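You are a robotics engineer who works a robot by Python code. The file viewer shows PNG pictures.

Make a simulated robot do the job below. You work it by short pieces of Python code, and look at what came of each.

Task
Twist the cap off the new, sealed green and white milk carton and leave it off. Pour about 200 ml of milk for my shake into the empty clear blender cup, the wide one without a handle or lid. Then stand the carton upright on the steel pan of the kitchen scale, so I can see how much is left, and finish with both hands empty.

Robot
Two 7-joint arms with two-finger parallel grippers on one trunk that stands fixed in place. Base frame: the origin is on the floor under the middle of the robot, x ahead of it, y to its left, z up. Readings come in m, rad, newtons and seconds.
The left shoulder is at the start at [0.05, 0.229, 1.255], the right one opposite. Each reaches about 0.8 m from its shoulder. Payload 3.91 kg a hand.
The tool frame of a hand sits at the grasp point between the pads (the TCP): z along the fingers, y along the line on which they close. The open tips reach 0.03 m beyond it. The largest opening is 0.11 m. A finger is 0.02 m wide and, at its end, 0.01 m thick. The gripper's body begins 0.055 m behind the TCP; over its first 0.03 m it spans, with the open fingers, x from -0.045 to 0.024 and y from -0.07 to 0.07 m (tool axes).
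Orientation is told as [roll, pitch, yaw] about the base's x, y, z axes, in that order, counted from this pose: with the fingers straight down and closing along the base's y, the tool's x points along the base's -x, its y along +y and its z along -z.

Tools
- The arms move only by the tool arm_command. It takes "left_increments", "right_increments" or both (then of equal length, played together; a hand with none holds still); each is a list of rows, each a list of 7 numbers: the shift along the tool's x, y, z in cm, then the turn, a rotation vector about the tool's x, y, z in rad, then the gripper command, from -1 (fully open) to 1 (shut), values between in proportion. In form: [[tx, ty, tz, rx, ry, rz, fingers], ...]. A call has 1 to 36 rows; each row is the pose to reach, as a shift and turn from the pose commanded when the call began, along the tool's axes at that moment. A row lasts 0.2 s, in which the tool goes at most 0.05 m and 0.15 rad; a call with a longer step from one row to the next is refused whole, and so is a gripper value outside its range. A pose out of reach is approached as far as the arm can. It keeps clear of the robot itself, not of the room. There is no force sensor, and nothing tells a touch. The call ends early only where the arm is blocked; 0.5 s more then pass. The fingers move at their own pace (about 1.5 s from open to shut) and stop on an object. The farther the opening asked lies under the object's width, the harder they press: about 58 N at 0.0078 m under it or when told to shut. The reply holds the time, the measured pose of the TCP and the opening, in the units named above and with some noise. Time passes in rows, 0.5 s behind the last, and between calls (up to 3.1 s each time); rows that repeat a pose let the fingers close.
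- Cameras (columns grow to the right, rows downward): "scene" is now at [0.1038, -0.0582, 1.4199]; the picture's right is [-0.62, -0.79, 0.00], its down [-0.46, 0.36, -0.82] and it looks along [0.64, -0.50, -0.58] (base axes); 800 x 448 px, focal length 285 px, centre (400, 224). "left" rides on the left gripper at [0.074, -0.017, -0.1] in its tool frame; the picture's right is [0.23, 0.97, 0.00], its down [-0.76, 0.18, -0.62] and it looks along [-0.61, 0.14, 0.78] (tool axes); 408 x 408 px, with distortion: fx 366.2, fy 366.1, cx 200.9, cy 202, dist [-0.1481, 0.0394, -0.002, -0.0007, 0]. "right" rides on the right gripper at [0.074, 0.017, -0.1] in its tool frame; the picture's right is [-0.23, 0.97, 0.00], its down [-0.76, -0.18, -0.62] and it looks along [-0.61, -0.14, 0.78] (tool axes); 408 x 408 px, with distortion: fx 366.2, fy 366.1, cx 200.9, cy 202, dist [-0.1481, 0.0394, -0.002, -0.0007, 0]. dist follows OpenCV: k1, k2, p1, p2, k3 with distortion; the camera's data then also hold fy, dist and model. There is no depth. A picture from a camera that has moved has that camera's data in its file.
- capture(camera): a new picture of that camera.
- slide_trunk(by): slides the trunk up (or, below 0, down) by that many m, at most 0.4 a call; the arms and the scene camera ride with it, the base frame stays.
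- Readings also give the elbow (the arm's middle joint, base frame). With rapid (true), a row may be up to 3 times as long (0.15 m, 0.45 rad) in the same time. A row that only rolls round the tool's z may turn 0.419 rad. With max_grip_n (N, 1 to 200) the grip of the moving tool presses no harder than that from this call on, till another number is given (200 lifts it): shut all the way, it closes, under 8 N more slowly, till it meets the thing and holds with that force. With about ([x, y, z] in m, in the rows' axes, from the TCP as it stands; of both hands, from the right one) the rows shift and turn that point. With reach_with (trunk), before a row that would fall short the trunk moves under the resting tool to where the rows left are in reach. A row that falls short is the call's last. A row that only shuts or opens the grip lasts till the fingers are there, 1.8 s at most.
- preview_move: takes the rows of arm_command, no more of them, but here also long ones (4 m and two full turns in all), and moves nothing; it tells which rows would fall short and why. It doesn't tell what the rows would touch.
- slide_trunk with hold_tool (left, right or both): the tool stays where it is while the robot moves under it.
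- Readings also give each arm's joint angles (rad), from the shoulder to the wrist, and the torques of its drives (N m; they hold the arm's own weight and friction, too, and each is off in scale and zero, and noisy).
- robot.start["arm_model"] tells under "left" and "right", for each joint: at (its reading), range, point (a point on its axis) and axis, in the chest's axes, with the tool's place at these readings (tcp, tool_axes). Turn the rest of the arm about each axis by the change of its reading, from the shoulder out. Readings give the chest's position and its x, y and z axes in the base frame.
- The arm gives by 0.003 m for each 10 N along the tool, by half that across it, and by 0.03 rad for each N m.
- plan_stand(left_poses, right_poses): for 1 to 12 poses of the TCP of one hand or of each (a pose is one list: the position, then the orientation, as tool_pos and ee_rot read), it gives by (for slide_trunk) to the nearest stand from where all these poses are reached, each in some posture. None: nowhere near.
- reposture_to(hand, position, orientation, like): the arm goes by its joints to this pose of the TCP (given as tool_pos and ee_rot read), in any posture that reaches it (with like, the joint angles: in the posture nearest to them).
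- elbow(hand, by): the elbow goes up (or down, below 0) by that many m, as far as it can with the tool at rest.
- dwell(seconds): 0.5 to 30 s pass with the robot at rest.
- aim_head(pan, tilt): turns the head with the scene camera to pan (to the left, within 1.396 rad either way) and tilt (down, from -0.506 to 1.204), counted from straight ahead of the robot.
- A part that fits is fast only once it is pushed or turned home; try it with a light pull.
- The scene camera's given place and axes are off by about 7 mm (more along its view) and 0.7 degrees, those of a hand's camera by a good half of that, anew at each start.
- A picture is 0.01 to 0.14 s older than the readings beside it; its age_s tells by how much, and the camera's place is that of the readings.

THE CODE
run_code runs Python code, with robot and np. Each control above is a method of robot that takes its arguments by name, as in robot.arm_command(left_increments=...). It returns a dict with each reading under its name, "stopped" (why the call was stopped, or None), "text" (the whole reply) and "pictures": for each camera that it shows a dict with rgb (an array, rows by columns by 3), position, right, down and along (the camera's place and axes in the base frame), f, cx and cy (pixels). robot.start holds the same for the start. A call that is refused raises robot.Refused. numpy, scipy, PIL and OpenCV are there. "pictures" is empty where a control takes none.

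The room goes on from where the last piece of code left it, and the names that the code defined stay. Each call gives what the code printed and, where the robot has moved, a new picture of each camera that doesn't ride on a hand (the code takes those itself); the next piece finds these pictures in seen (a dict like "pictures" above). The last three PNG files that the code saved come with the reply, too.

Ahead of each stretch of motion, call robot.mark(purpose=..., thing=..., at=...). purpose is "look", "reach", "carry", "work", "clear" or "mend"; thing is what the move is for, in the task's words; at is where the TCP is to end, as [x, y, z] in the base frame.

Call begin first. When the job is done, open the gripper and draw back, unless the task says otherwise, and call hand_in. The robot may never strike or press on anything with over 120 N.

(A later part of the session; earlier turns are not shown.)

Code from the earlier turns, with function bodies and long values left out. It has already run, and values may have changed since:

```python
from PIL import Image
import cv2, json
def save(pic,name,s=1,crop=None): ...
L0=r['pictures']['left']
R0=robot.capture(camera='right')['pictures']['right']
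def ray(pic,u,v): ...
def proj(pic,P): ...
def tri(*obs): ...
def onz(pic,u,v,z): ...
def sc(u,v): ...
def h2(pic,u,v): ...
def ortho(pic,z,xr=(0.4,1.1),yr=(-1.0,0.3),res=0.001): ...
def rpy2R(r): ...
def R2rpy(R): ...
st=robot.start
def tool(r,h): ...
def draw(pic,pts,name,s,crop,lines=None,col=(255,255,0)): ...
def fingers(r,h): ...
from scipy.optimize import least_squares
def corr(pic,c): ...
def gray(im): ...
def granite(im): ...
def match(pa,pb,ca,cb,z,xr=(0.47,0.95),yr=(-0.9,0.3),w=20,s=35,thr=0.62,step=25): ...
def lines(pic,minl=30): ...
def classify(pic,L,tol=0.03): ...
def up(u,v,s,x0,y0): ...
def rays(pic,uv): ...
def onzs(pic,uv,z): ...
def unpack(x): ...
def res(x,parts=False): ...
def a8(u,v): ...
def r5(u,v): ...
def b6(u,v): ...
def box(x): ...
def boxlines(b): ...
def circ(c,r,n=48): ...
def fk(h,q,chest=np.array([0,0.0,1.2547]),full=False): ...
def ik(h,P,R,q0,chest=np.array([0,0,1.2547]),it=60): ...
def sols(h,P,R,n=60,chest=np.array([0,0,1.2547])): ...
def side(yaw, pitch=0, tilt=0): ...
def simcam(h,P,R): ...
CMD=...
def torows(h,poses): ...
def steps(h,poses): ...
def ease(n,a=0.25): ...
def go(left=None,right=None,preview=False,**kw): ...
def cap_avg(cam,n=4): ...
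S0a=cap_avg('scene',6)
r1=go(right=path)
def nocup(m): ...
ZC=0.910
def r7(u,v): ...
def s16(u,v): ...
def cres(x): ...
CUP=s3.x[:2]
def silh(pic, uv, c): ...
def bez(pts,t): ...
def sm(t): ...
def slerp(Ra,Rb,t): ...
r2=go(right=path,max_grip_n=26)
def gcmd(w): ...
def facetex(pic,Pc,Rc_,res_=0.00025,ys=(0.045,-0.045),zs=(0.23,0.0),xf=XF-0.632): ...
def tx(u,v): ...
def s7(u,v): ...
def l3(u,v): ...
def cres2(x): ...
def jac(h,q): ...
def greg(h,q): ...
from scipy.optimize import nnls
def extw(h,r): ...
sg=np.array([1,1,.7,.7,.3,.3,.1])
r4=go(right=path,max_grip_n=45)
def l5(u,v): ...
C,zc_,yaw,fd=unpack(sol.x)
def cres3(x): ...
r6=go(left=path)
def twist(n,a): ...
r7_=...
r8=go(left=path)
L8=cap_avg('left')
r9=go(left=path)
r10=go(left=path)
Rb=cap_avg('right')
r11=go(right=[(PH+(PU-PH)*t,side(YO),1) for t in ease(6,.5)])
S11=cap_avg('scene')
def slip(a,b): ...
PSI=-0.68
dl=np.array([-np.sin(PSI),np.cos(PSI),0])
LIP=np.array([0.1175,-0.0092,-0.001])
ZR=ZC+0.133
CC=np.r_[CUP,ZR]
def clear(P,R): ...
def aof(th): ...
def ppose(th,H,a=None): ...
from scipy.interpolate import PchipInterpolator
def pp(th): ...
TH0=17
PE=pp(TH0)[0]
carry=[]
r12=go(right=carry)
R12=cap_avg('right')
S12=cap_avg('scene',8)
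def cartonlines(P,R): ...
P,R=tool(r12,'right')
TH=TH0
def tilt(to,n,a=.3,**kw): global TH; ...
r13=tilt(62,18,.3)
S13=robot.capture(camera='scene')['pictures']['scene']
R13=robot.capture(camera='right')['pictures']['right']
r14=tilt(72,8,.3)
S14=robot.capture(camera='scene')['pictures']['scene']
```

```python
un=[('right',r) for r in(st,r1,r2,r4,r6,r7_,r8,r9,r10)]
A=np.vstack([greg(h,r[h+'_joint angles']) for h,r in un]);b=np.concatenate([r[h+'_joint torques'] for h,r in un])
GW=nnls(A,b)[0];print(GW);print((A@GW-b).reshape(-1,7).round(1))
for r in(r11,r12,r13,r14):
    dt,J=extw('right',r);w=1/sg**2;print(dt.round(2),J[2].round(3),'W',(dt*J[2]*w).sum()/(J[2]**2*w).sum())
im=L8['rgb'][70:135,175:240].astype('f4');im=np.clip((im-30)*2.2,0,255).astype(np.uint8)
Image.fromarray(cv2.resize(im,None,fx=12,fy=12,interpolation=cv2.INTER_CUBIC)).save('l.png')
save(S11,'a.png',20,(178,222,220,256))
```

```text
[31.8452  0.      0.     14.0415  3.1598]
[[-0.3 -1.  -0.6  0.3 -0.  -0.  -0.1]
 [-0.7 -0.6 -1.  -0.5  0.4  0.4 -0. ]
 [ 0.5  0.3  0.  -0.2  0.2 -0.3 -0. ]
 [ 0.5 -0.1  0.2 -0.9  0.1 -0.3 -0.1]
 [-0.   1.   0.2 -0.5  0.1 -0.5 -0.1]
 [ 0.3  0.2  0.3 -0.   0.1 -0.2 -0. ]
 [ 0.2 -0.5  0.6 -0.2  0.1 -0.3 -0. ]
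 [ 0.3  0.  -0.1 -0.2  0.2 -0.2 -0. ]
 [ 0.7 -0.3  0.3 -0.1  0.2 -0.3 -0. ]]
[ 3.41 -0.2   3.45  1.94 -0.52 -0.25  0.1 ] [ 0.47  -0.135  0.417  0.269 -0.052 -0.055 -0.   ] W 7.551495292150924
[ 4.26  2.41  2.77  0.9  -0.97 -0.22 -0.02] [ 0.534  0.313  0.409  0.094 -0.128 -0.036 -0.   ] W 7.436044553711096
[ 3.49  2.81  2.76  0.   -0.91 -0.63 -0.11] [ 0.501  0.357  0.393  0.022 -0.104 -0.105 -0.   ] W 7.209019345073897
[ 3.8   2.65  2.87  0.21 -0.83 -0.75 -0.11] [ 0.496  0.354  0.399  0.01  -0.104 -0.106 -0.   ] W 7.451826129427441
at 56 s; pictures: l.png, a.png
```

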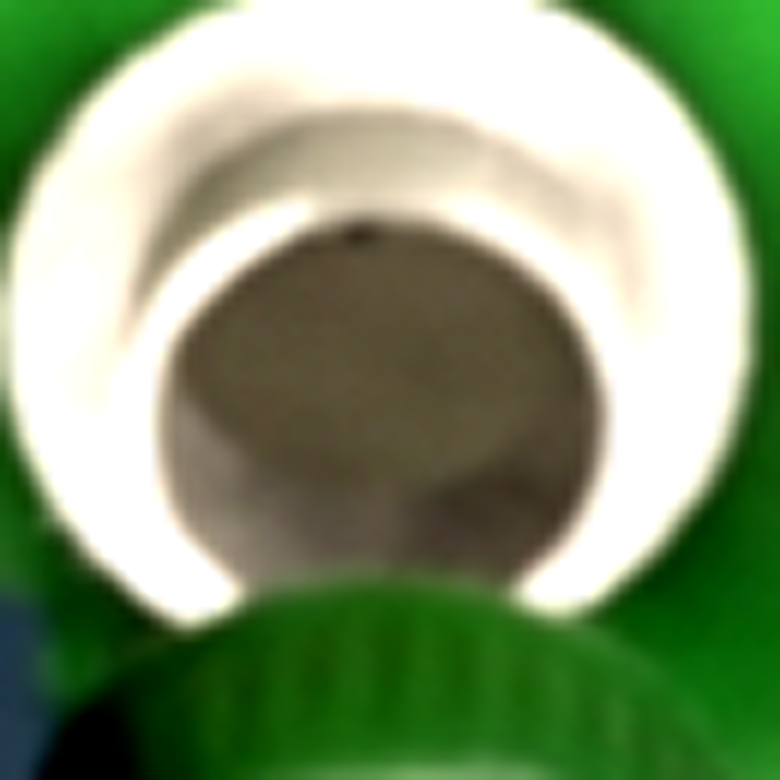

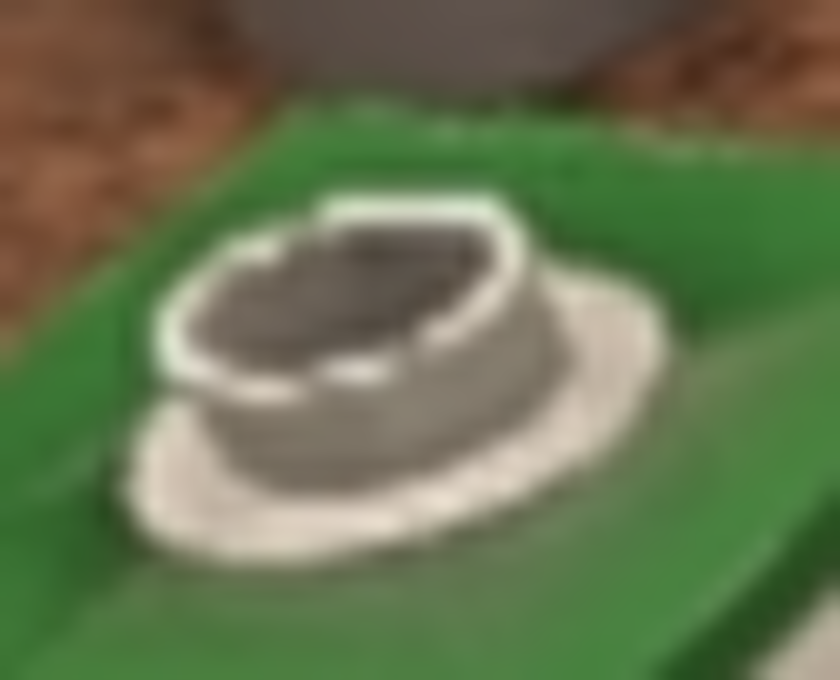

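```python
ZT=PchipInterpolator([10,15,20,25,30,35,40,45,50,55,60,65,70,75,80,85,90,95],[1.135,1.127,1.114,1.103,1.094,1.086,1.078,1.069,1.061,1.057,1.057,1.059,1.063,1.069,1.076,1.083,1.091,1.099])
print([(th,round(clear(*pp(th)[:2])[0],3),round((pp(th)[0]+pp(th)[1]@LIP)[2]-ZR,3)) for th in range(80,96,3)])
Sempty=cap_avg('scene',8)
r15=tilt(80,8,.3)
S15=robot.capture(camera='scene')['pictures']['scene']
save(S15,'a.png',9,(390,130,490,240))
```

```text
[(80, np.float64(0.013), np.float64(0.044)), (83, np.float64(0.013), np.float64(0.042)), (86, np.float64(0.013), np.float64(0.041)), (89, np.float64(0.013), np.float64(0.039)), (92, np.float64(0.013), np.float64(0.038)), (95, np.float64(0.012), np.float64(0.037))]
right [ 0.5444 -0.6782  1.0769] err mm [-1.3  0.2  0.9] rot [0.001 0.003 0.001] open 0.067 
  q [0.677, 1.309, -1.023, 1.297, -0.578, -0.714, -2.388] tau [11.31, 11.28, 8.39, 0.57, -1.2, -1.06, -0.03] elbow [0.1175, -0.5246, 1.1888]
clock 58.1 stopped None chest [-0.0008, -0.0009, 1.2559]
at 58 s; pictures: scene, a.png
```

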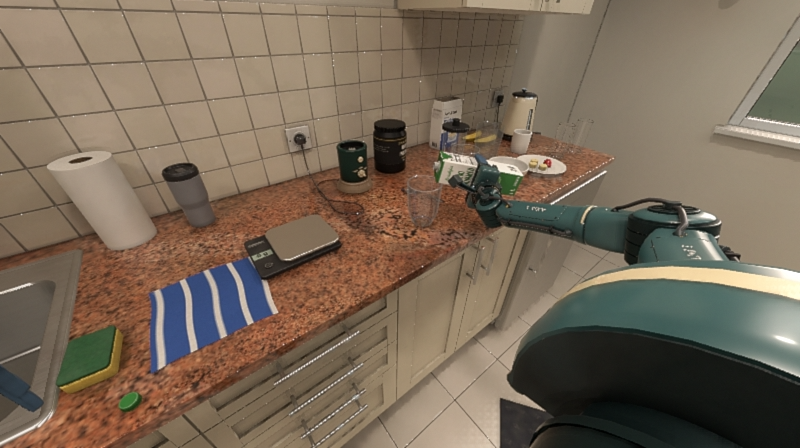

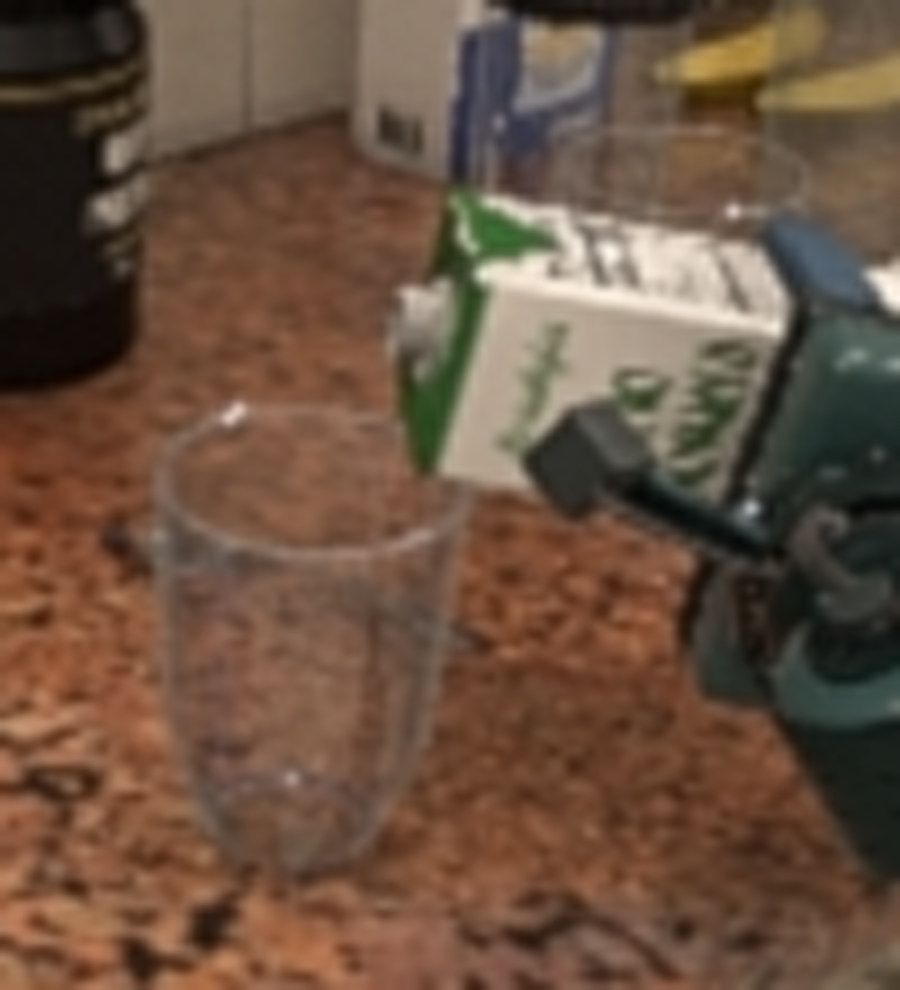

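```python
Sempty=cap_avg('scene',8)
r16=tilt(85,5,.3)
S16=robot.capture(camera='scene')['pictures']['scene']
save(S16,'a.png',9,(390,130,490,240))
```

```text
right [ 0.5449 -0.6783  1.0827] err mm [-0.5  0.5 -0.3] rot [0.001 0.    0.002] open 0.067 
  q [0.696, 1.323, -1.033, 1.311, -0.553, -0.71, -2.492] tau [11.22, 11.02, 8.48, 0.33, -1.18, -0.92, -0.01] elbow [0.1178, -0.5261, 1.1915]
clock 59.4 stopped None chest [-0.0007, -0.0009, 1.2559]
at 60 s; pictures: scene, a.png
```

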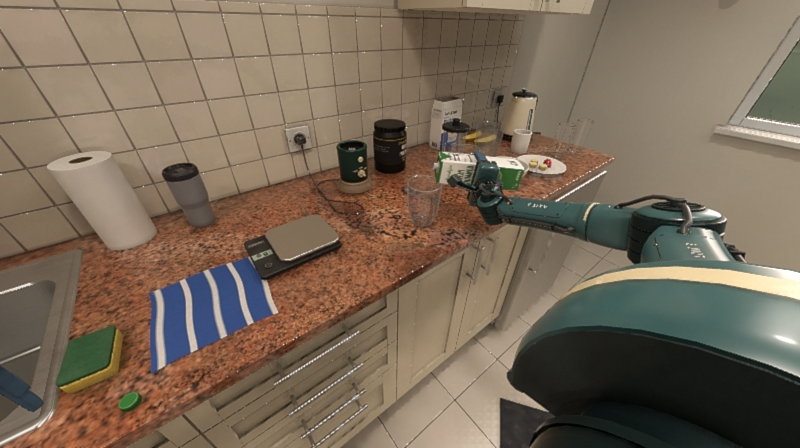

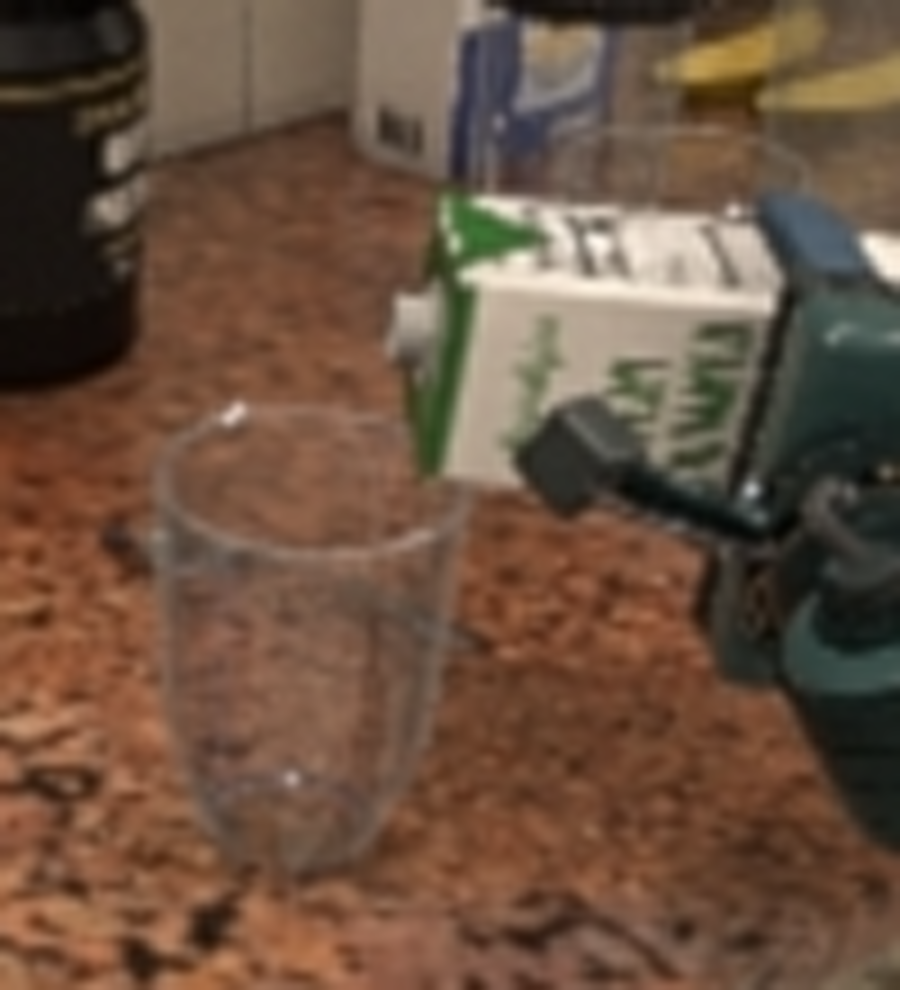

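```python
S17=cap_avg('scene',8)
save(S17,'a.png',12,(395,140,475,240))
d=np.abs(S17['rgb'].astype(int)-Sempty['rgb'].astype(int)).sum(2)
Image.fromarray(cv2.resize(np.clip(d*4,0,255).astype(np.uint8)[120:280,360:560],None,fx=5,fy=5)).save('d.png')
for r in(r12,r13,r14,r15,r16):
    dt,J=extw('right',r);w=1/sg**2;print(dt.round(2),'W',(dt*J[2]*w).sum()/(J[2]**2*w).sum())
print(r16['text'])
```

```text
[ 4.26  2.41  2.77  0.9  -0.97 -0.22 -0.02] W 7.436044553711096
[ 3.49  2.81  2.76  0.   -0.91 -0.63 -0.11] W 7.209019345073897
[ 3.8   2.65  2.87  0.21 -0.83 -0.75 -0.11] W 7.451826129427441
[ 3.79  2.91  2.87  0.2  -0.87 -0.73 -0.03] W 7.548772949755591
[ 3.72  2.76  2.9  -0.01 -0.85 -0.6  -0.01] W 7.314207658764928
clock: 59.4
left_tool_pos: [0.4306, 0.21, 1.0987]
left_ee_rot: [0.004, -0.001, 0.5]
left_opening: 0.1099
left_joint angles: [1.922, 0.862, -1.897, 1.922, 1.763, -1.445, 1.51]
left_joint torques: [10.48, -1.38, 5.38, -0.94, 0.07, 0.0, 0.01]
left_elbow: [0.2552, 0.4521, 1.3221]
right_tool_pos: [0.5449, -0.6783, 1.0827]
right_ee_rot: [1.57, 0.088, -2.249]
right_opening: 0.067
right_joint angles: [0.696, 1.323, -1.033, 1.311, -0.553, -0.71, -2.492]
right_joint torques: [11.22, 11.02, 8.48, 0.33, -1.18, -0.92, -0.01]
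right_elbow: [0.1178, -0.5261, 1.1915]
right joints allow a turn about the tool's z of: [6.283, -0.524]
trunk travel left (down, up): [-0.475, 0.028]
chest position: [-0.0007, -0.0009, 1.2559]
chest axes: [[1.0, 0.0, -0.0004], [0.0, 1.0, 0.0005], [0.0004, -0.0005, 1.0]]
head pan, tilt: [-0.663, 0.616]
at 60 s; pictures: a.png, d.png
```

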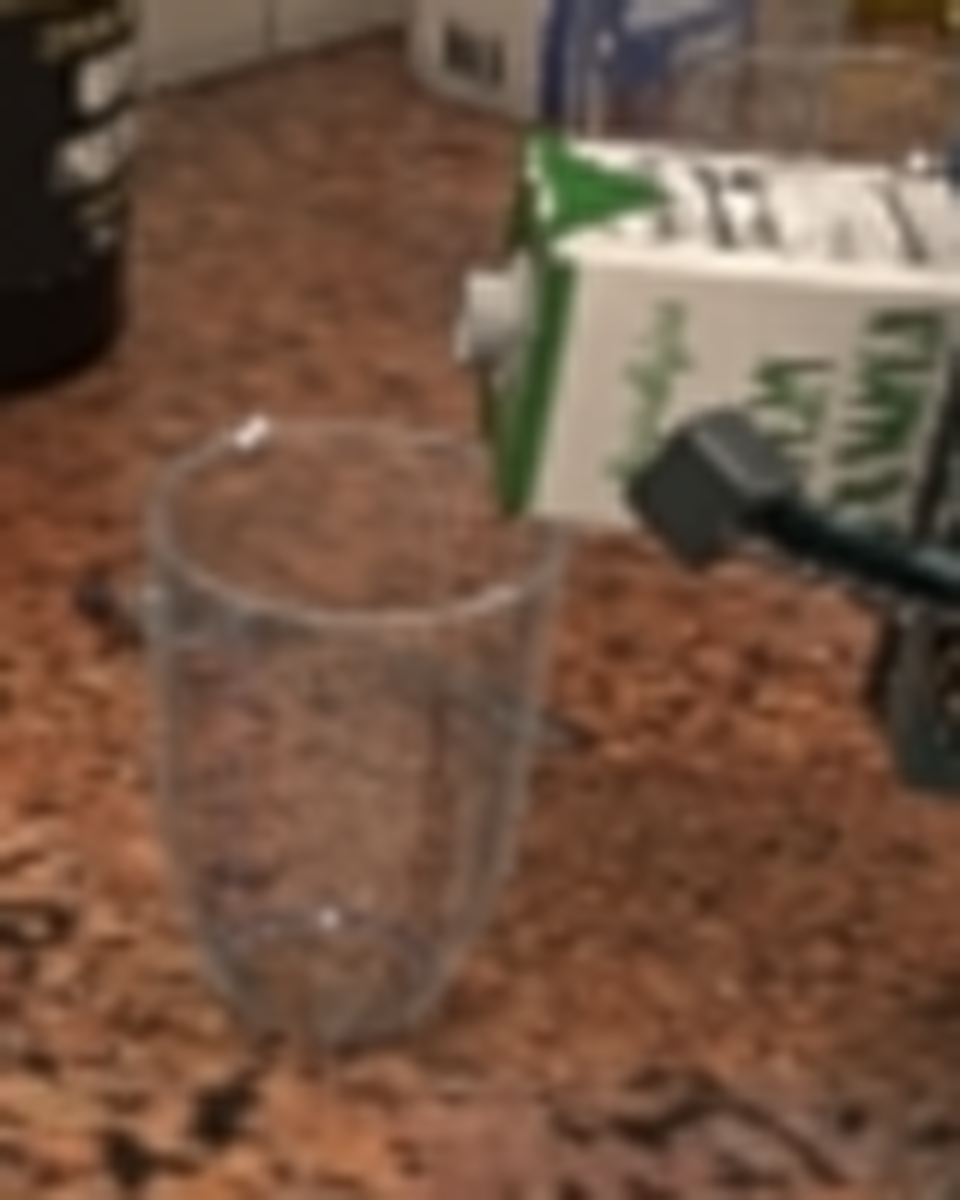

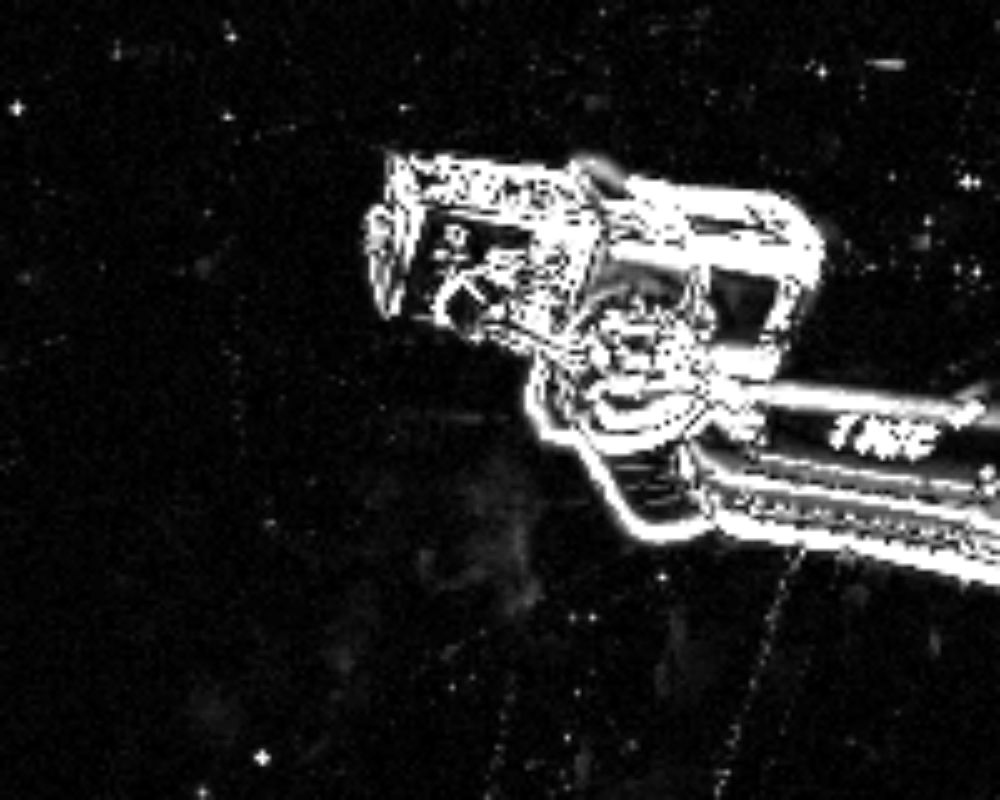

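```python
def aof(th): return np.interp(th,[15,25,40,55,85,92],[.036,.030,.025,.021,.021,.026])
Sempty=S17
r18=tilt(91,6,.3)
S18=robot.capture(camera='scene')['pictures']['scene']
save(S18,'a.png',9,(390,130,490,240))
dt,J=extw('right',r18);print(dt.round(2),'W',(dt*J[2]*w).sum()/(J[2]**2*w).sum())
```

```text
right [ 0.543  -0.6812  1.0933] err mm [-0.   0.5  0.7] rot [0.001 0.003 0.001] open 0.067 
  q [0.717, 1.347, -1.045, 1.332, -0.522, -0.705, -2.62] tau [11.15, 10.8, 8.61, 0.43, -1.13, -0.9, 0.06] elbow [0.1128, -0.526, 1.1969]
clock 61.9 stopped None chest [-0.0007, -0.0009, 1.2559]
[ 3.74  2.64  2.96  0.15 -0.8  -0.59  0.06] W 7.266283783839636
at 62 s; pictures: scene, a.png
```

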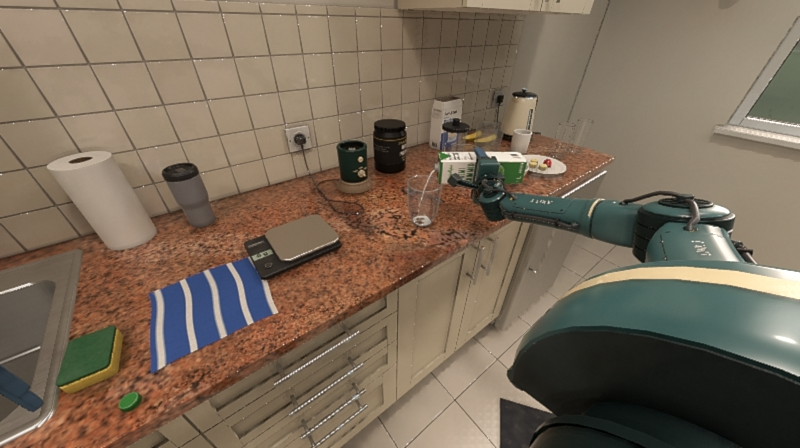

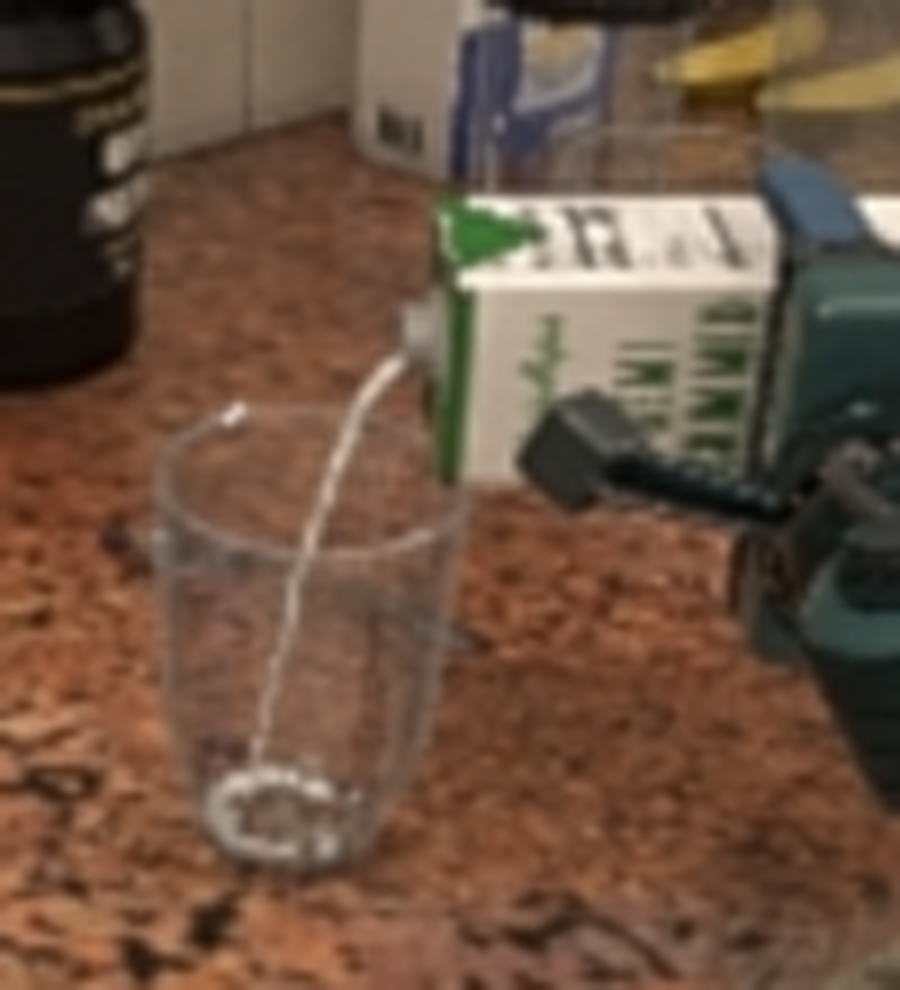

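```python
HP=np.array([0.0035,0.015,0.033,0.048,0.133]);RP=np.array([0.0285,0.0333,0.0397,0.0422,0.0468])
hh=np.linspace(0.0035,0.13,300);VV=np.r_[0,np.cumsum(np.pi*np.interp((hh[1:]+hh[:-1])/2,HP,RP)**2*np.diff(hh))]*1e6
def vol(h): return float(np.interp(h,hh,VV))
def lev(v): return float(np.interp(v,VV,hh))
def lcirc(h): return circ([*CUP,ZC+h],np.interp(h,HP,RP))
def show(pic,vs,name=None):
    c=corr(pic,C['scene'])
    a=draw(c,None,None,12,(400,165,450,232));b=draw(c,None,None,12,(400,165,450,232),[lcirc(lev(v)) for v in vs],col=(0,255,255))
    im=np.hstack([a,b])
    if name: Image.fromarray(im).save(name)
    return im
r=robot.capture(camera='scene');S19=r['pictures']['scene'];print(r['text'],lev(200))
show(S19,[50,200],'a.png')
print(S19['rgb'][196:228:1,414:432:2,2])
```

```text
taken 0.04993592957098396
[[ 69  82  70  77  70  85  71  67  64]
 [ 77  79  77  78  71  73  67  62  59]
 [ 67  64  83  67  56  72  73  65  54]
 [ 81  56  74  75  63  76  74  75  57]
 [ 86  74  76  78  85  72  75  71  65]
 [ 80  60  83  73 107  82  78  67  66]
 [ 73  71  77  57 129  74  83  69  66]
 [ 64  66  75  69 118  65  81  79  71]
 [ 61  63  79  81  80  79  69  72  58]
 [ 75  72  87  84  74  85  85  71  59]
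 [ 72  70  74  74  76  77  78  77  61]
 [ 62  67  64  82  82  75  75  74  58]
 [ 68  73  76  79  78  75  82  78  65]
 [ 70  73  81  96  73  69  83  82  56]
 [ 75  81  73 106  69  73  83  76  54]
 [ 67  69  66  85  83  76  76  70  60]
 [ 63  84 111 142 149 120  96  66  49]
 [106 173 178 180 182 179 178 105  52]
 [169 178 177 178 178 177 182 174  83]
 [175 169 174 175 176 171 174 180 143]
 [167 166 174 168 169 174 171 173 166]
 [159 161 158 148 168 170 169 166 166]
 [150 154 129 147 167 162 165 155 160]
 [151 146 151 164 159 155 160 147 152]
 [148 142 151 157 163 163 160 142 139]
 [132 147 145 156 157 155 152 139 145]
 [ 91 142 147 152 155 151 145 140 115]
 [ 59  97 127 144 154 152 155 109  77]
 [ 41  68  78  97 109  94  86  68  50]
 [ 44  47  54  67  84  70  55  46  39]
 [ 49  38  32  42  56  38  30  25  43]
 [ 55  40  42  34  32  17  37  45  43]]
at 65 s; pictures: a.png
```

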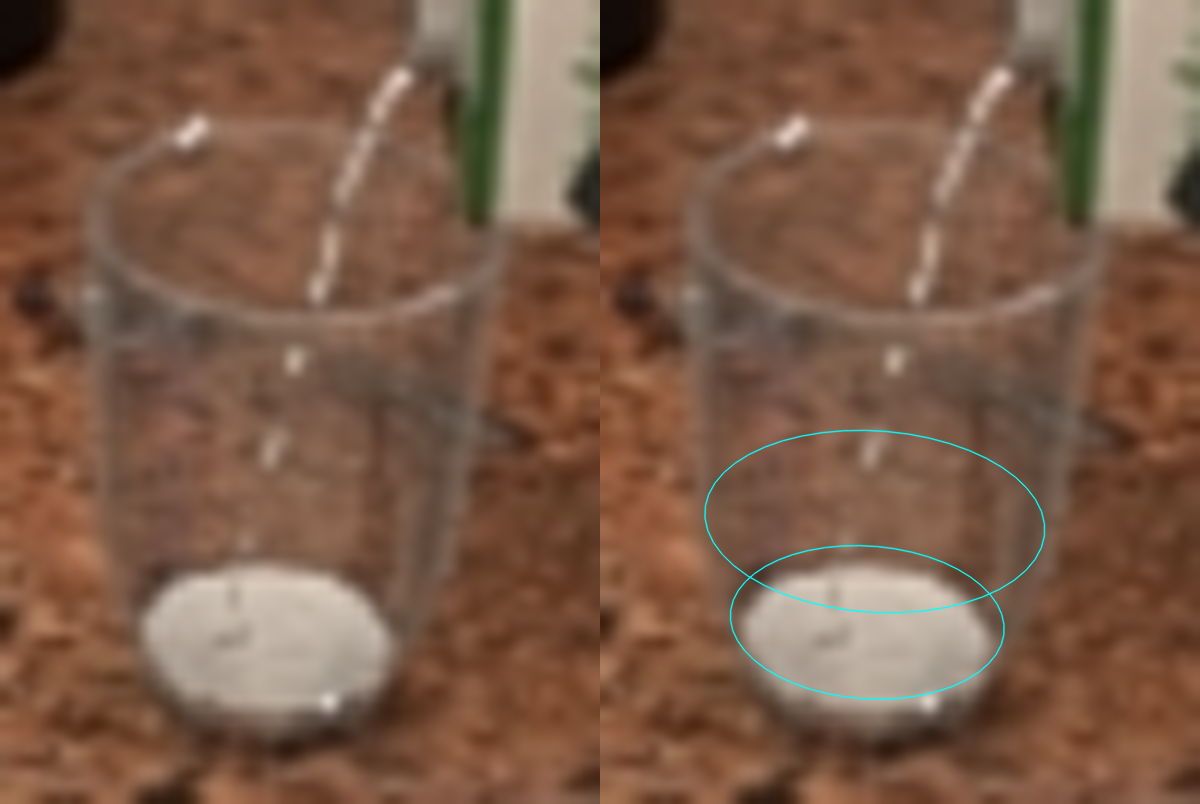

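```python
def gauge(pic,ret=False):
    c=corr(pic,C['scene']);B=pic['rgb'][...,2].astype(float);out=[]
    hs=np.linspace(0.004,0.075,72);arcs=[]
    for h in hs:
        uv=proj(c,circ([*CUP,ZC+h],np.interp(h,HP,RP),120));m=uv[:,1]<uv[:,1].mean()-1.5;u=uv[m];u=u[np.argsort(u[:,0])];arcs.append(u)
    for u in range(416,430):
        col=B[:,u]
        for v in range(192,220):
            if col[v:v+5].min()>126 and col[v-1]<=126:
                hi=np.median(col[v+1:v+4]);lo=np.median(col[v-5:v-2])
                e=v+1.5-np.clip((col[v-2:v+2]-lo)/max(hi-lo,30),0,1).sum()
                rows=np.array([np.interp(u,a[:,0],a[:,1]) for a in arcs])
                out.append(np.interp(-e,-rows,hs));break
    if len(out)<7: return None
    return (vol(np.median(out)),np.array(out)) if ret else vol(np.median(out))
print(gauge(S19,True))
H91=(pp(91)[0]+pp(91)[1]@LIP)[2]-ZR
def pp(th):
    if th>91: P,R=ppose(th,H91);return P,R,1
    P,R=ppose(th,0.1);P[2]=float(ZT(th));return P,R,1
print([(th,round(clear(*pp(th)[:2])[0],3)) for th in(91,95,100,106)])
assert min(clear(*pp(th)[:2])[0] for th in(95,100,106))>0.009 and 15<gauge(S19)<50
def quiet(path):
    r=robot.arm_command(right_increments=torows('right',path));CMD['right']=[path[-1][0].copy(),path[-1][1].copy(),1];return r
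robot.mark(purpose='work',thing='pour milk into the blender cup',at=pp(98)[0].tolist())
hist=[];pics=[];dth=3.0;n=5
for it in range(30):
    to=min(TH+dth,106);r=quiet([pp(TH+(to-TH)*(i+1)/n) for i in range(n)]);TH=to
    pic=robot.capture(camera='scene')['pictures']['scene'];V=gauge(pic);pics.append(pic)
    if V is None or r['stopped']: print('abort',V,r['stopped']);break
    t=r['clock']-pic['age_s'];hist.append((t,V,TH))
    k=max(0,len(hist)-3);rate=(V-hist[k][1])/(t-hist[k][0]) if len(hist)>1 else 12
    rate=float(np.clip(rate,0,45));print(round(t,2),round(TH,1),round(V),round(rate,1))
    left=200-V-rate*0.75
    if left<rate*0.3+1: break
    n=int(np.clip(round((left/max(rate,8)-0.4)/0.2),1,5))
    want=20 if V<150 else 12
    dth=float(np.clip(0.5+(want-rate)*0.12,0,1.8))*n/5
    if TH>=106 and rate<2: break
path=[pp(TH-d) for d in(4,10,17,23,27,29)];r20=go(right=path);TH-=29
S20=cap_avg('scene',8);print(gauge(S20,True))
show(S20,[200],'a.png')
mont=[cv2.resize(q['rgb'][150:232,400:450],None,fx=4,fy=4,interpolation=cv2.INTER_CUBIC) for q in pics]
while len(mont)%6: mont.append(mont[0]*0)
Image.fromarray(np.vstack([np.hstack(mont[i:i+6]) for i in range(0,len(mont),6)])).save('m.png')
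```

```text
(30.864942400715, array([0.0139, 0.0131, 0.0133, 0.0148, 0.0143, 0.0139, 0.014 , 0.0139, 0.0139, 0.0141, 0.0142, 0.0144, 0.0139, 0.0138]))
[(91, np.float64(0.013)), (95, np.float64(0.014)), (100, np.float64(0.015)), (106, np.float64(0.016))]
66.57 94.0 50 12.0
68.09 95.5 82 21.6
69.7 95.8 118 21.9
71.08 96.0 147 21.5
72.68 96.4 163 14.9
74.3 96.5 184 11.5
74.97 96.6 187 10.5
75.48 96.8 192 6.7
76.19 97.0 180 0.0
77.67 98.8 211 9.0
right [ 0.5481 -0.6739  1.0639] err mm [-0.   1.5  1.1] rot [0.002 0.004 0.001] open 0.0669 
  q [0.642, 1.269, -0.981, 1.265, -0.606, -0.712, -2.211] tau [9.62, 9.88, 7.35, 0.74, -1.06, -0.88, 0.03] elbow [0.123, -0.5181, 1.1754]
clock 79.7 stopped None chest [-0.0008, -0.0006, 1.2559]
(227.68666556000804, array([0.0551, 0.0262, 0.0275, 0.0272, 0.027 , 0.0551, 0.0547, 0.0546, 0.0546, 0.0554, 0.0555, 0.0555, 0.0558, 0.055 ]))
at 81 s; pictures: scene, a.png, m.png
```

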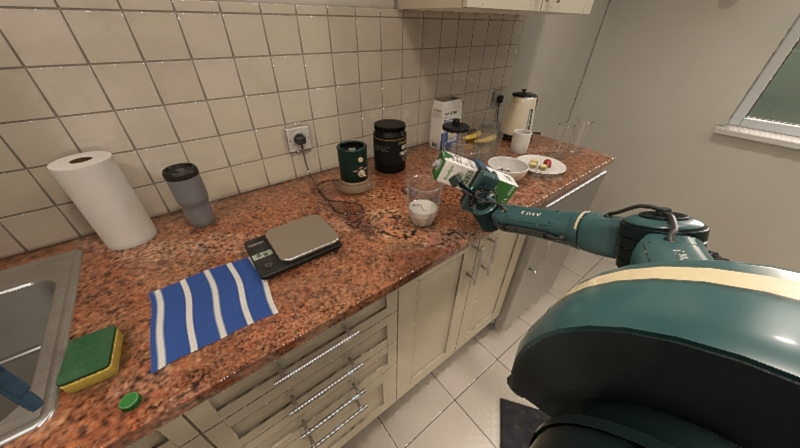

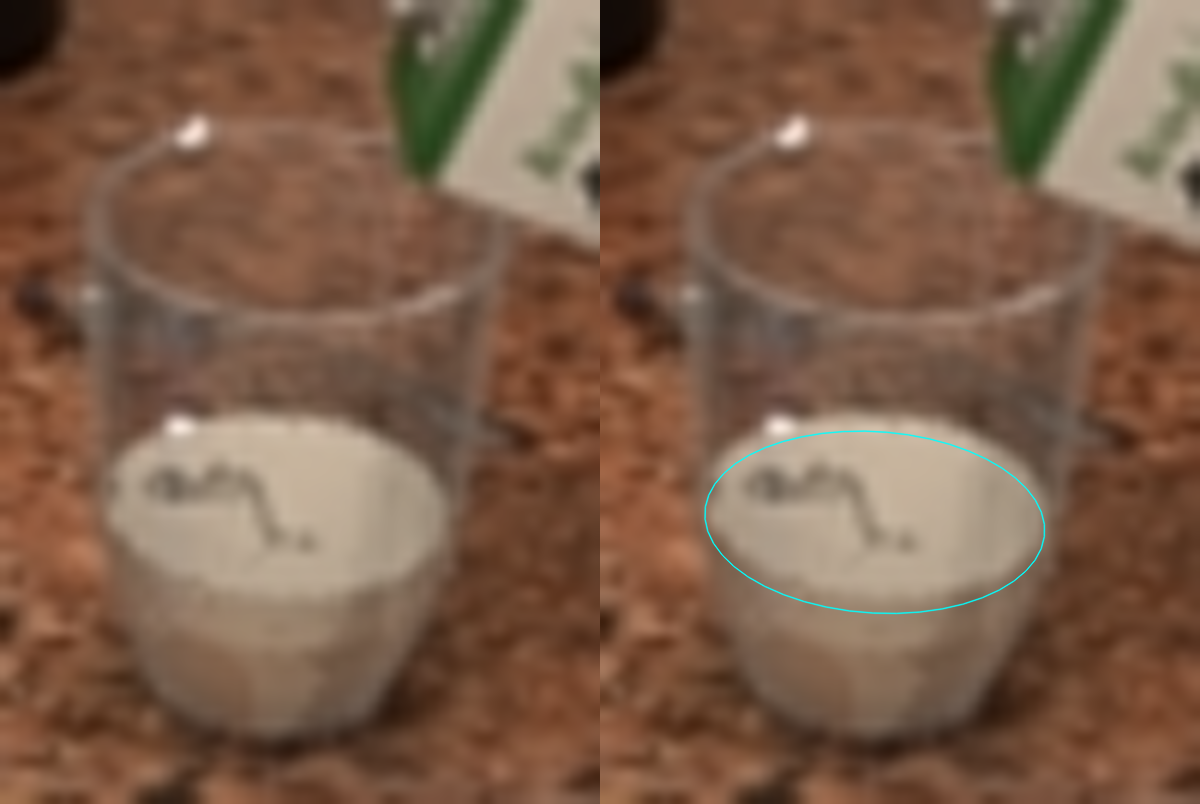

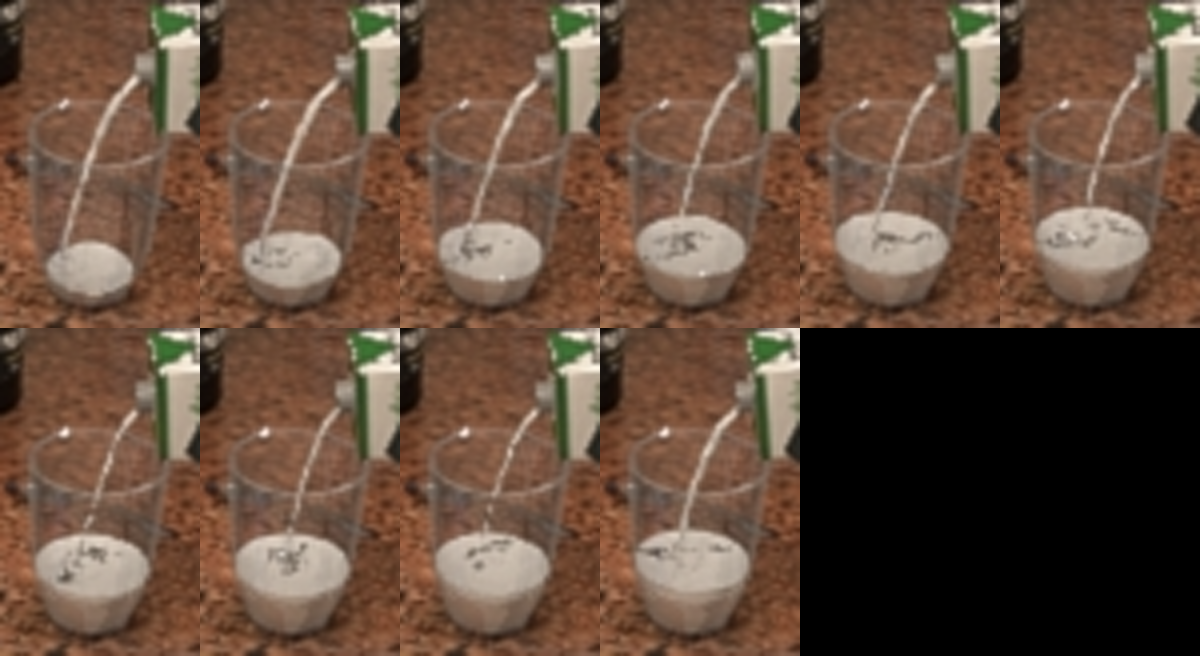

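```python
S21=cap_avg('scene',12);c=corr(S21,C['scene'])
print(gauge(S21,True))
# inner profile from the surface ellipses seen while pouring
def surf_fit(pic,h0):
    c=corr(pic,C['scene']);B=pic['rgb'][...,2].astype('f4')
    ctr=proj(c,[*CUP,ZC+h0])[0];pts=[];an=[]
    for a in np.radians(np.arange(0,360,8)):
        d=np.array([np.cos(a),np.sin(a)*0.58]);s=np.arange(4,20,.1);uv=(ctr+s[:,None]*d).astype('f4')
        p_=cv2.remap(B,uv[None,:,0],uv[None,:,1],cv2.INTER_CUBIC)[0]
        g_=-(p_[12:]-p_[:-12]);r0=np.interp(h0,HP,RP)*335
        g_[abs(s[6:-6]-r0)>3]=-99;i=g_.argmax();pts.append(ctr+s[6+i]*d);an.append(a)
    pts=np.array(pts)
    f=lambda x:(np.hypot(*(onzs(c,pts,ZC+x[0])[:,:2]-CUP-x[2]*dl[:2]).T)-x[1])*1000
    s_=least_squares(f,[h0,.04,0],loss='soft_l1',f_scale=.7,x_scale=.01);return s_.x,np.median(abs(s_.fun))
for q,v in [(S19,31)]+list(zip(pics,[a[1] for a in hist]))+[(S20,225),(S21,225)]:
    x,e=surf_fit(q,lev(v));print(round(v),x,'model r',round(np.interp(x[0],HP,RP),4),'V',round(vol(x[0])),round(e,2))
im=draw(c,None,None,16,(400,168,450,232));im2=draw(c,None,None,16,(400,168,450,232),[lcirc(x[0]),circ(CC,.0482),circ([*CUP,ZC],.029),lcirc(.0035),lcirc(.015),lcirc(.033)],col=(0,255,255))
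Image.fromarray(np.hstack([im,im2])).save('a.png')
```

```text
(228.63165624261603, array([0.0551, 0.028 , 0.0275, 0.055 , 0.027 , 0.0552, 0.0545, 0.0546, 0.0547, 0.0552, 0.0554, 0.0554, 0.0557, 0.055 ]))
31 [ 0.0139  0.0323 -0.0004] model r 0.0328 V 31 0.73
50 [ 0.0179  0.0336 -0.0012] model r 0.0343 V 45 1.02
82 [ 0.0268  0.038  -0.0012] model r 0.0375 V 81 1.04
118 [ 0.0339  0.0404 -0.0005] model r 0.0399 V 115 0.76
147 [ 0.0385  0.0418 -0.0003] model r 0.0406 V 138 0.73
163 [ 0.0419  0.0429 -0.0005] model r 0.0412 V 156 0.42
184 [ 0.0457  0.0433 -0.0007] model r 0.0418 V 177 0.76
187 [ 0.0467  0.0431 -0.0008] model r 0.042 V 182 0.65
192 [ 0.0468  0.0437 -0.0006] model r 0.042 V 182 0.8
180 [ 0.0477  0.0433 -0.0004] model r 0.0422 V 187 1.0
211 [ 0.0511  0.0431 -0.0003] model r 0.0424 V 207 0.61
225 [ 0.055   0.0426 -0.0001] model r 0.0426 V 229 0.65
225 [ 0.0551  0.0426 -0.0001] model r 0.0426 V 229 0.59
at 81 s; pictures: a.png
```

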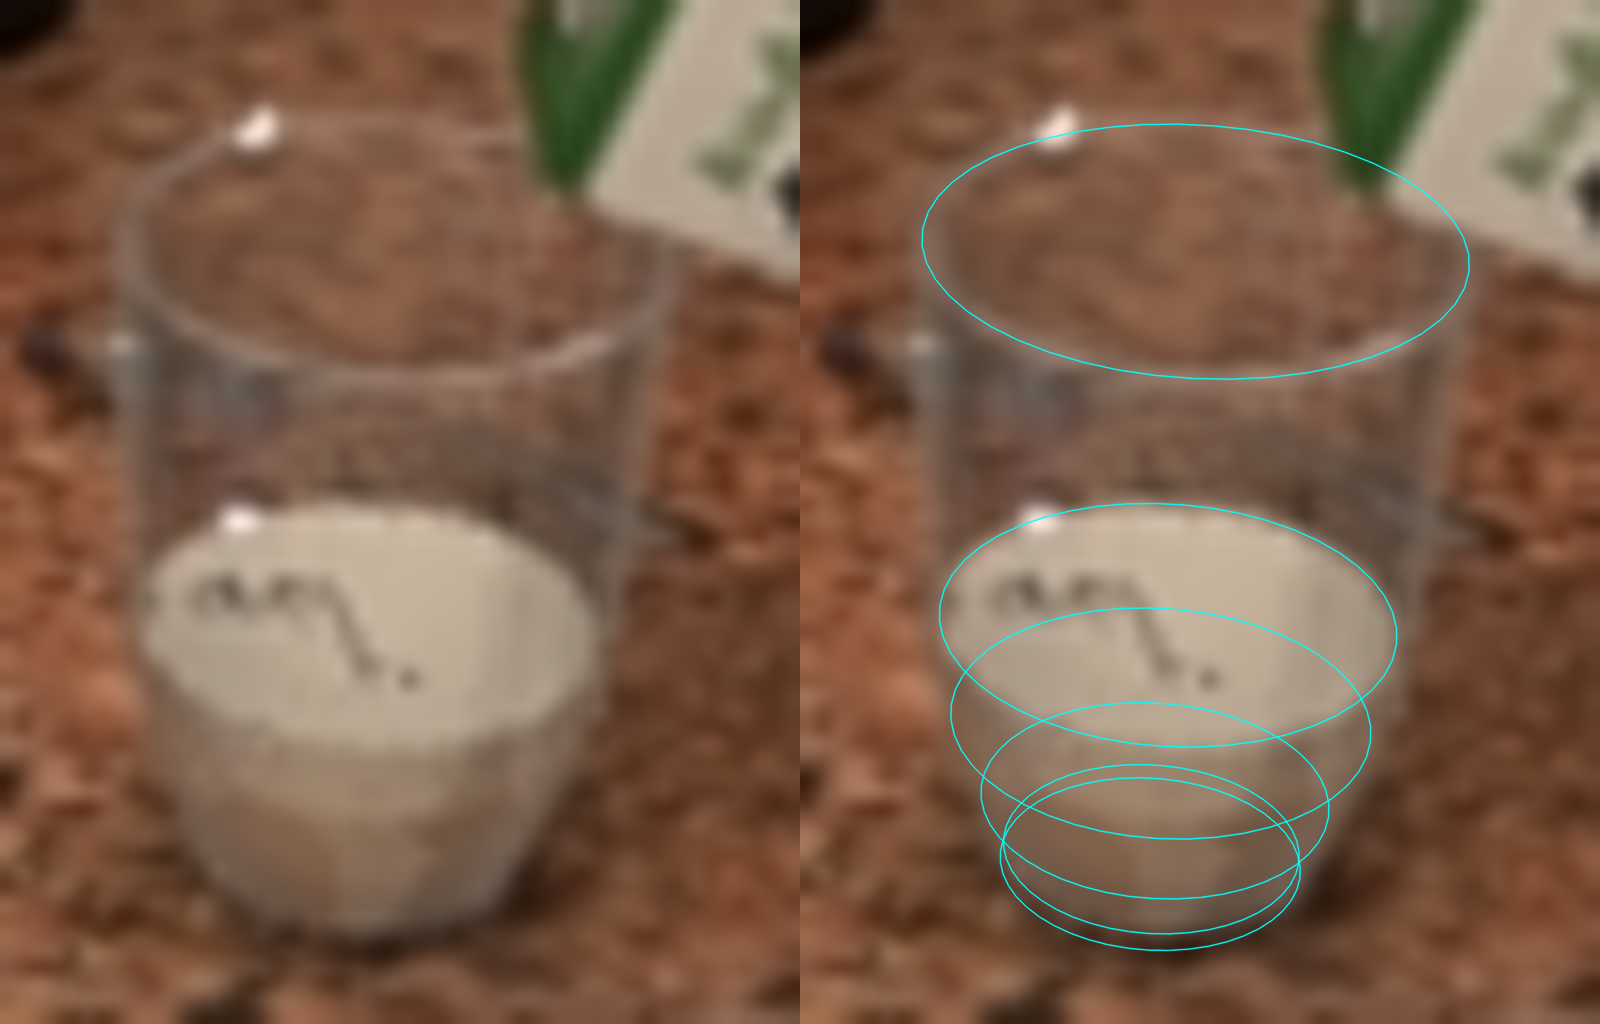

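```python
R21=cap_avg('right');print(slip(Rb,R21))
S=corr(S0a,C['scene']);Rr=corr(R0,C['right']);Ll=corr(L0,C['left'])
ims=[]
for z in(0.936,0.941,0.946):
    o=[ortho(q,z,(0.63,0.85),(-0.35,-0.08),0.0005) for q in (S,Rr,Ll)]
    ims.append(np.hstack(o))
im=np.vstack(ims).copy()
for k in range(3):
    for y in(-0.16,-0.32): cv2.line(im,(k*540+int((-0.08-y)/.0005),0),(k*540+int((-0.08-y)/.0005),im.shape[0]),(0,255,255),1)
    for x in(0.66,0.82): cv2.line(im,(0,k*440+int((0.85-x)/.0005)),(im.shape[1],k*440+int((0.85-x)/.0005)),(0,255,255),1)
Image.fromarray(im).save('o.png')
```

```text
[(-1, 0, 1.0), (-1, 0, 1.0), (-1, -1, 0.99), (-1, 0, 0.99), (-1, 0, 0.98)]
at 81 s; pictures: o.png
```

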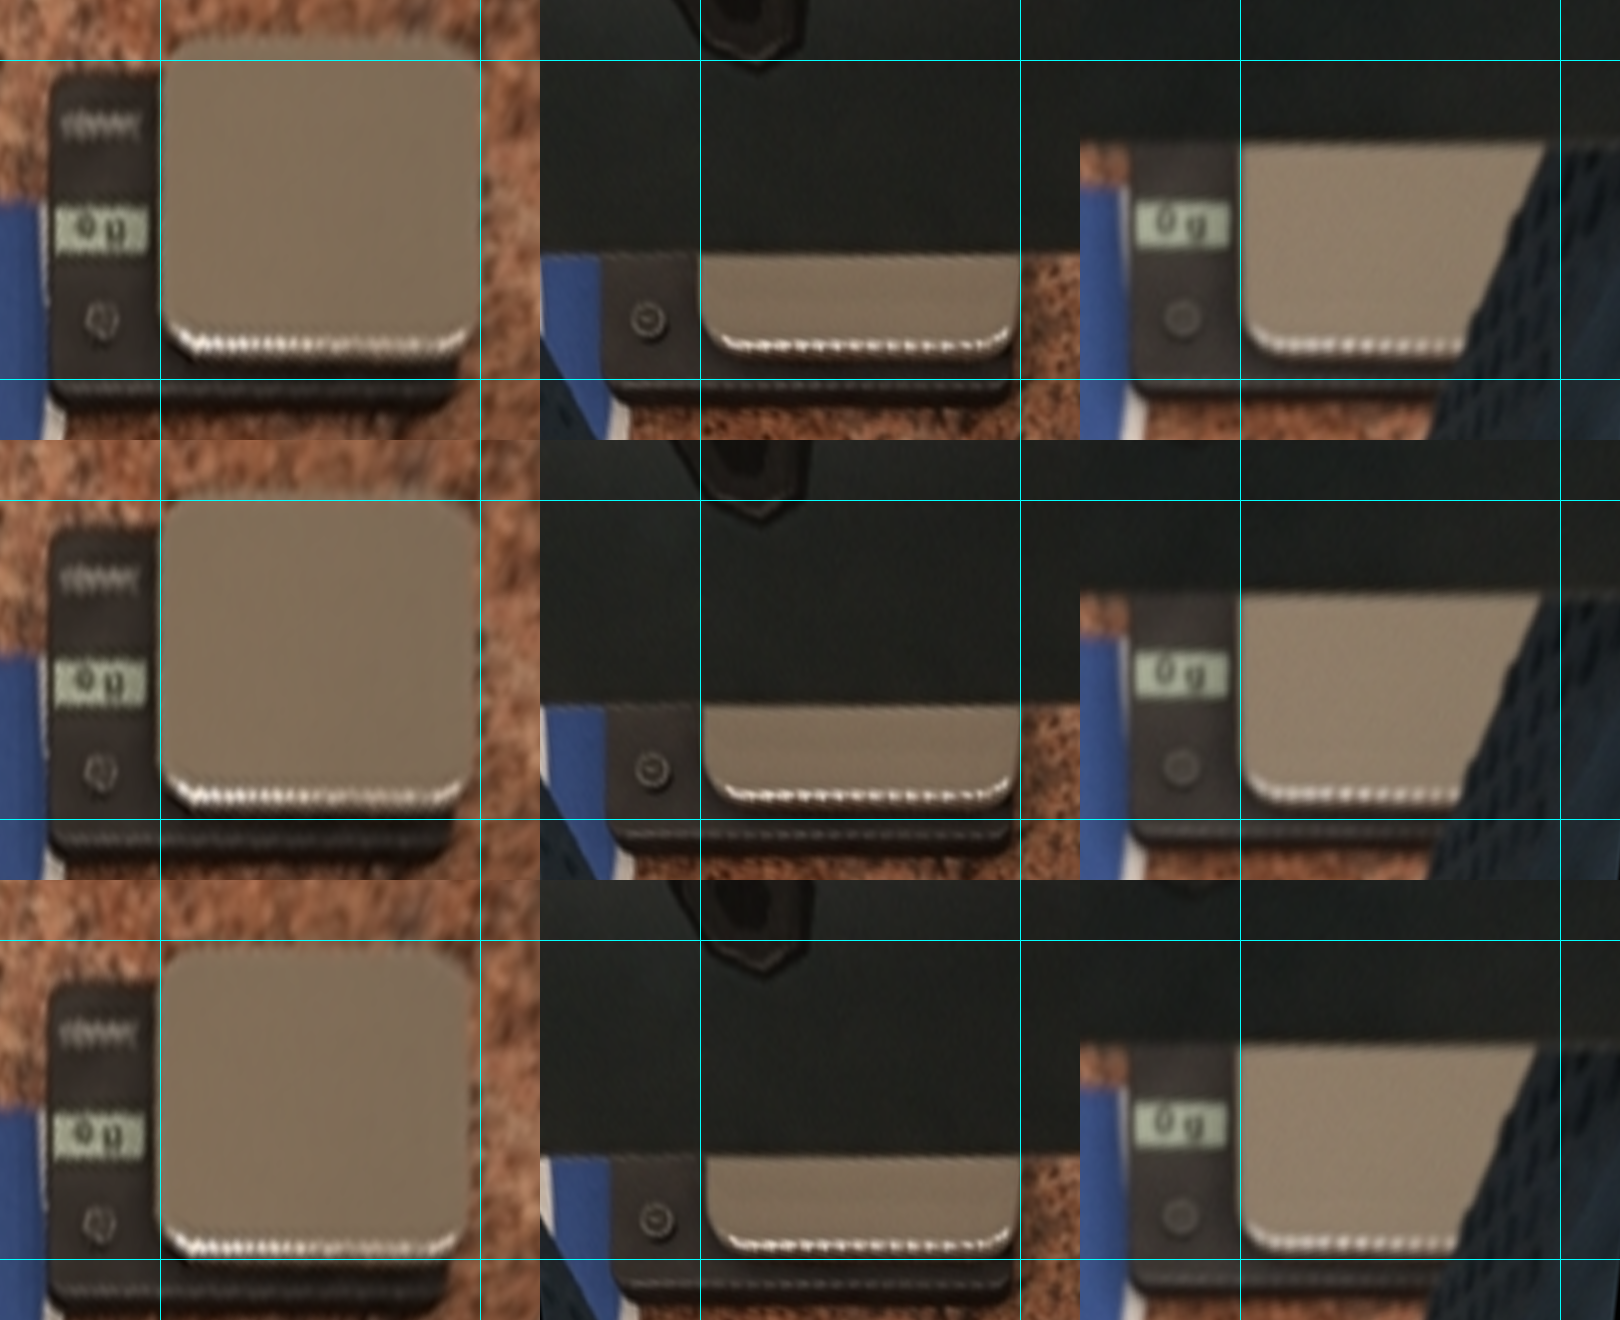

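```python
P0=CMD['right'][0].copy();PS=np.array([0.748,-0.24,1.0535])
back=[]
for t in ease(36,.3):
    P=bez([P0,[0.48,-0.70,1.10],[0.42,-0.55,1.12],[0.52,-0.33,1.11],[0.72,-0.24,1.12],PS+[0,0,.055],PS],t)
    back.append((P,side(PSI*(1-sm((t-0.1)/0.7)),0,np.radians(TH)*(1-sm(t/0.42))),1))
print(steps('right',back))
for P,R,g in back[::2]+back[-1:]: print(P,np.round(clear(P,R),3))
print(min(clear(P,R)[0] for P,R,g in back))
r=go(right=back,preview=True)
```

```text
(np.float64(0.03182027413218139), 0.15529364045314573)
[ 0.5471 -0.6757  1.0634] [0.014 0.072]
[ 0.5389 -0.6774  1.0678] [0.021 0.076]
[ 0.524  -0.675   1.0756] [0.036 0.083]
[ 0.5065 -0.6607  1.085 ] [0.055 0.083]
[ 0.4927 -0.6298  1.0941] [0.06  0.075]
[ 0.4888 -0.584   1.1014] [0.057 0.072]
[ 0.4972 -0.5299  1.1066] [0.054 0.077]
[ 0.5173 -0.4727  1.1099] [0.061 0.084]
[ 0.5473 -0.4169  1.1117] [0.077 0.087]
[ 0.5841 -0.3661  1.112 ] [0.114 0.087]
[ 0.6239 -0.3229  1.1108] [0.15  0.086]
[ 0.6628 -0.2889  1.108 ] [0.167 0.083]
[ 0.697  -0.2646  1.1028] [0.187 0.078]
[ 0.7231 -0.2497  1.0947] [0.201 0.07 ]
[ 0.7389 -0.2427  1.0837] [0.208 0.059]
[ 0.7458 -0.2404  1.0715] [0.21  0.047]
[ 0.7477 -0.24    1.0607] [0.21  0.036]
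[ 0.748  -0.24    1.0543] [0.21  0.029]
[ 0.748  -0.24    1.0535] [0.21  0.029]
0.013839938367593903
every row is in reach
at 81 s; pictures: scene
```

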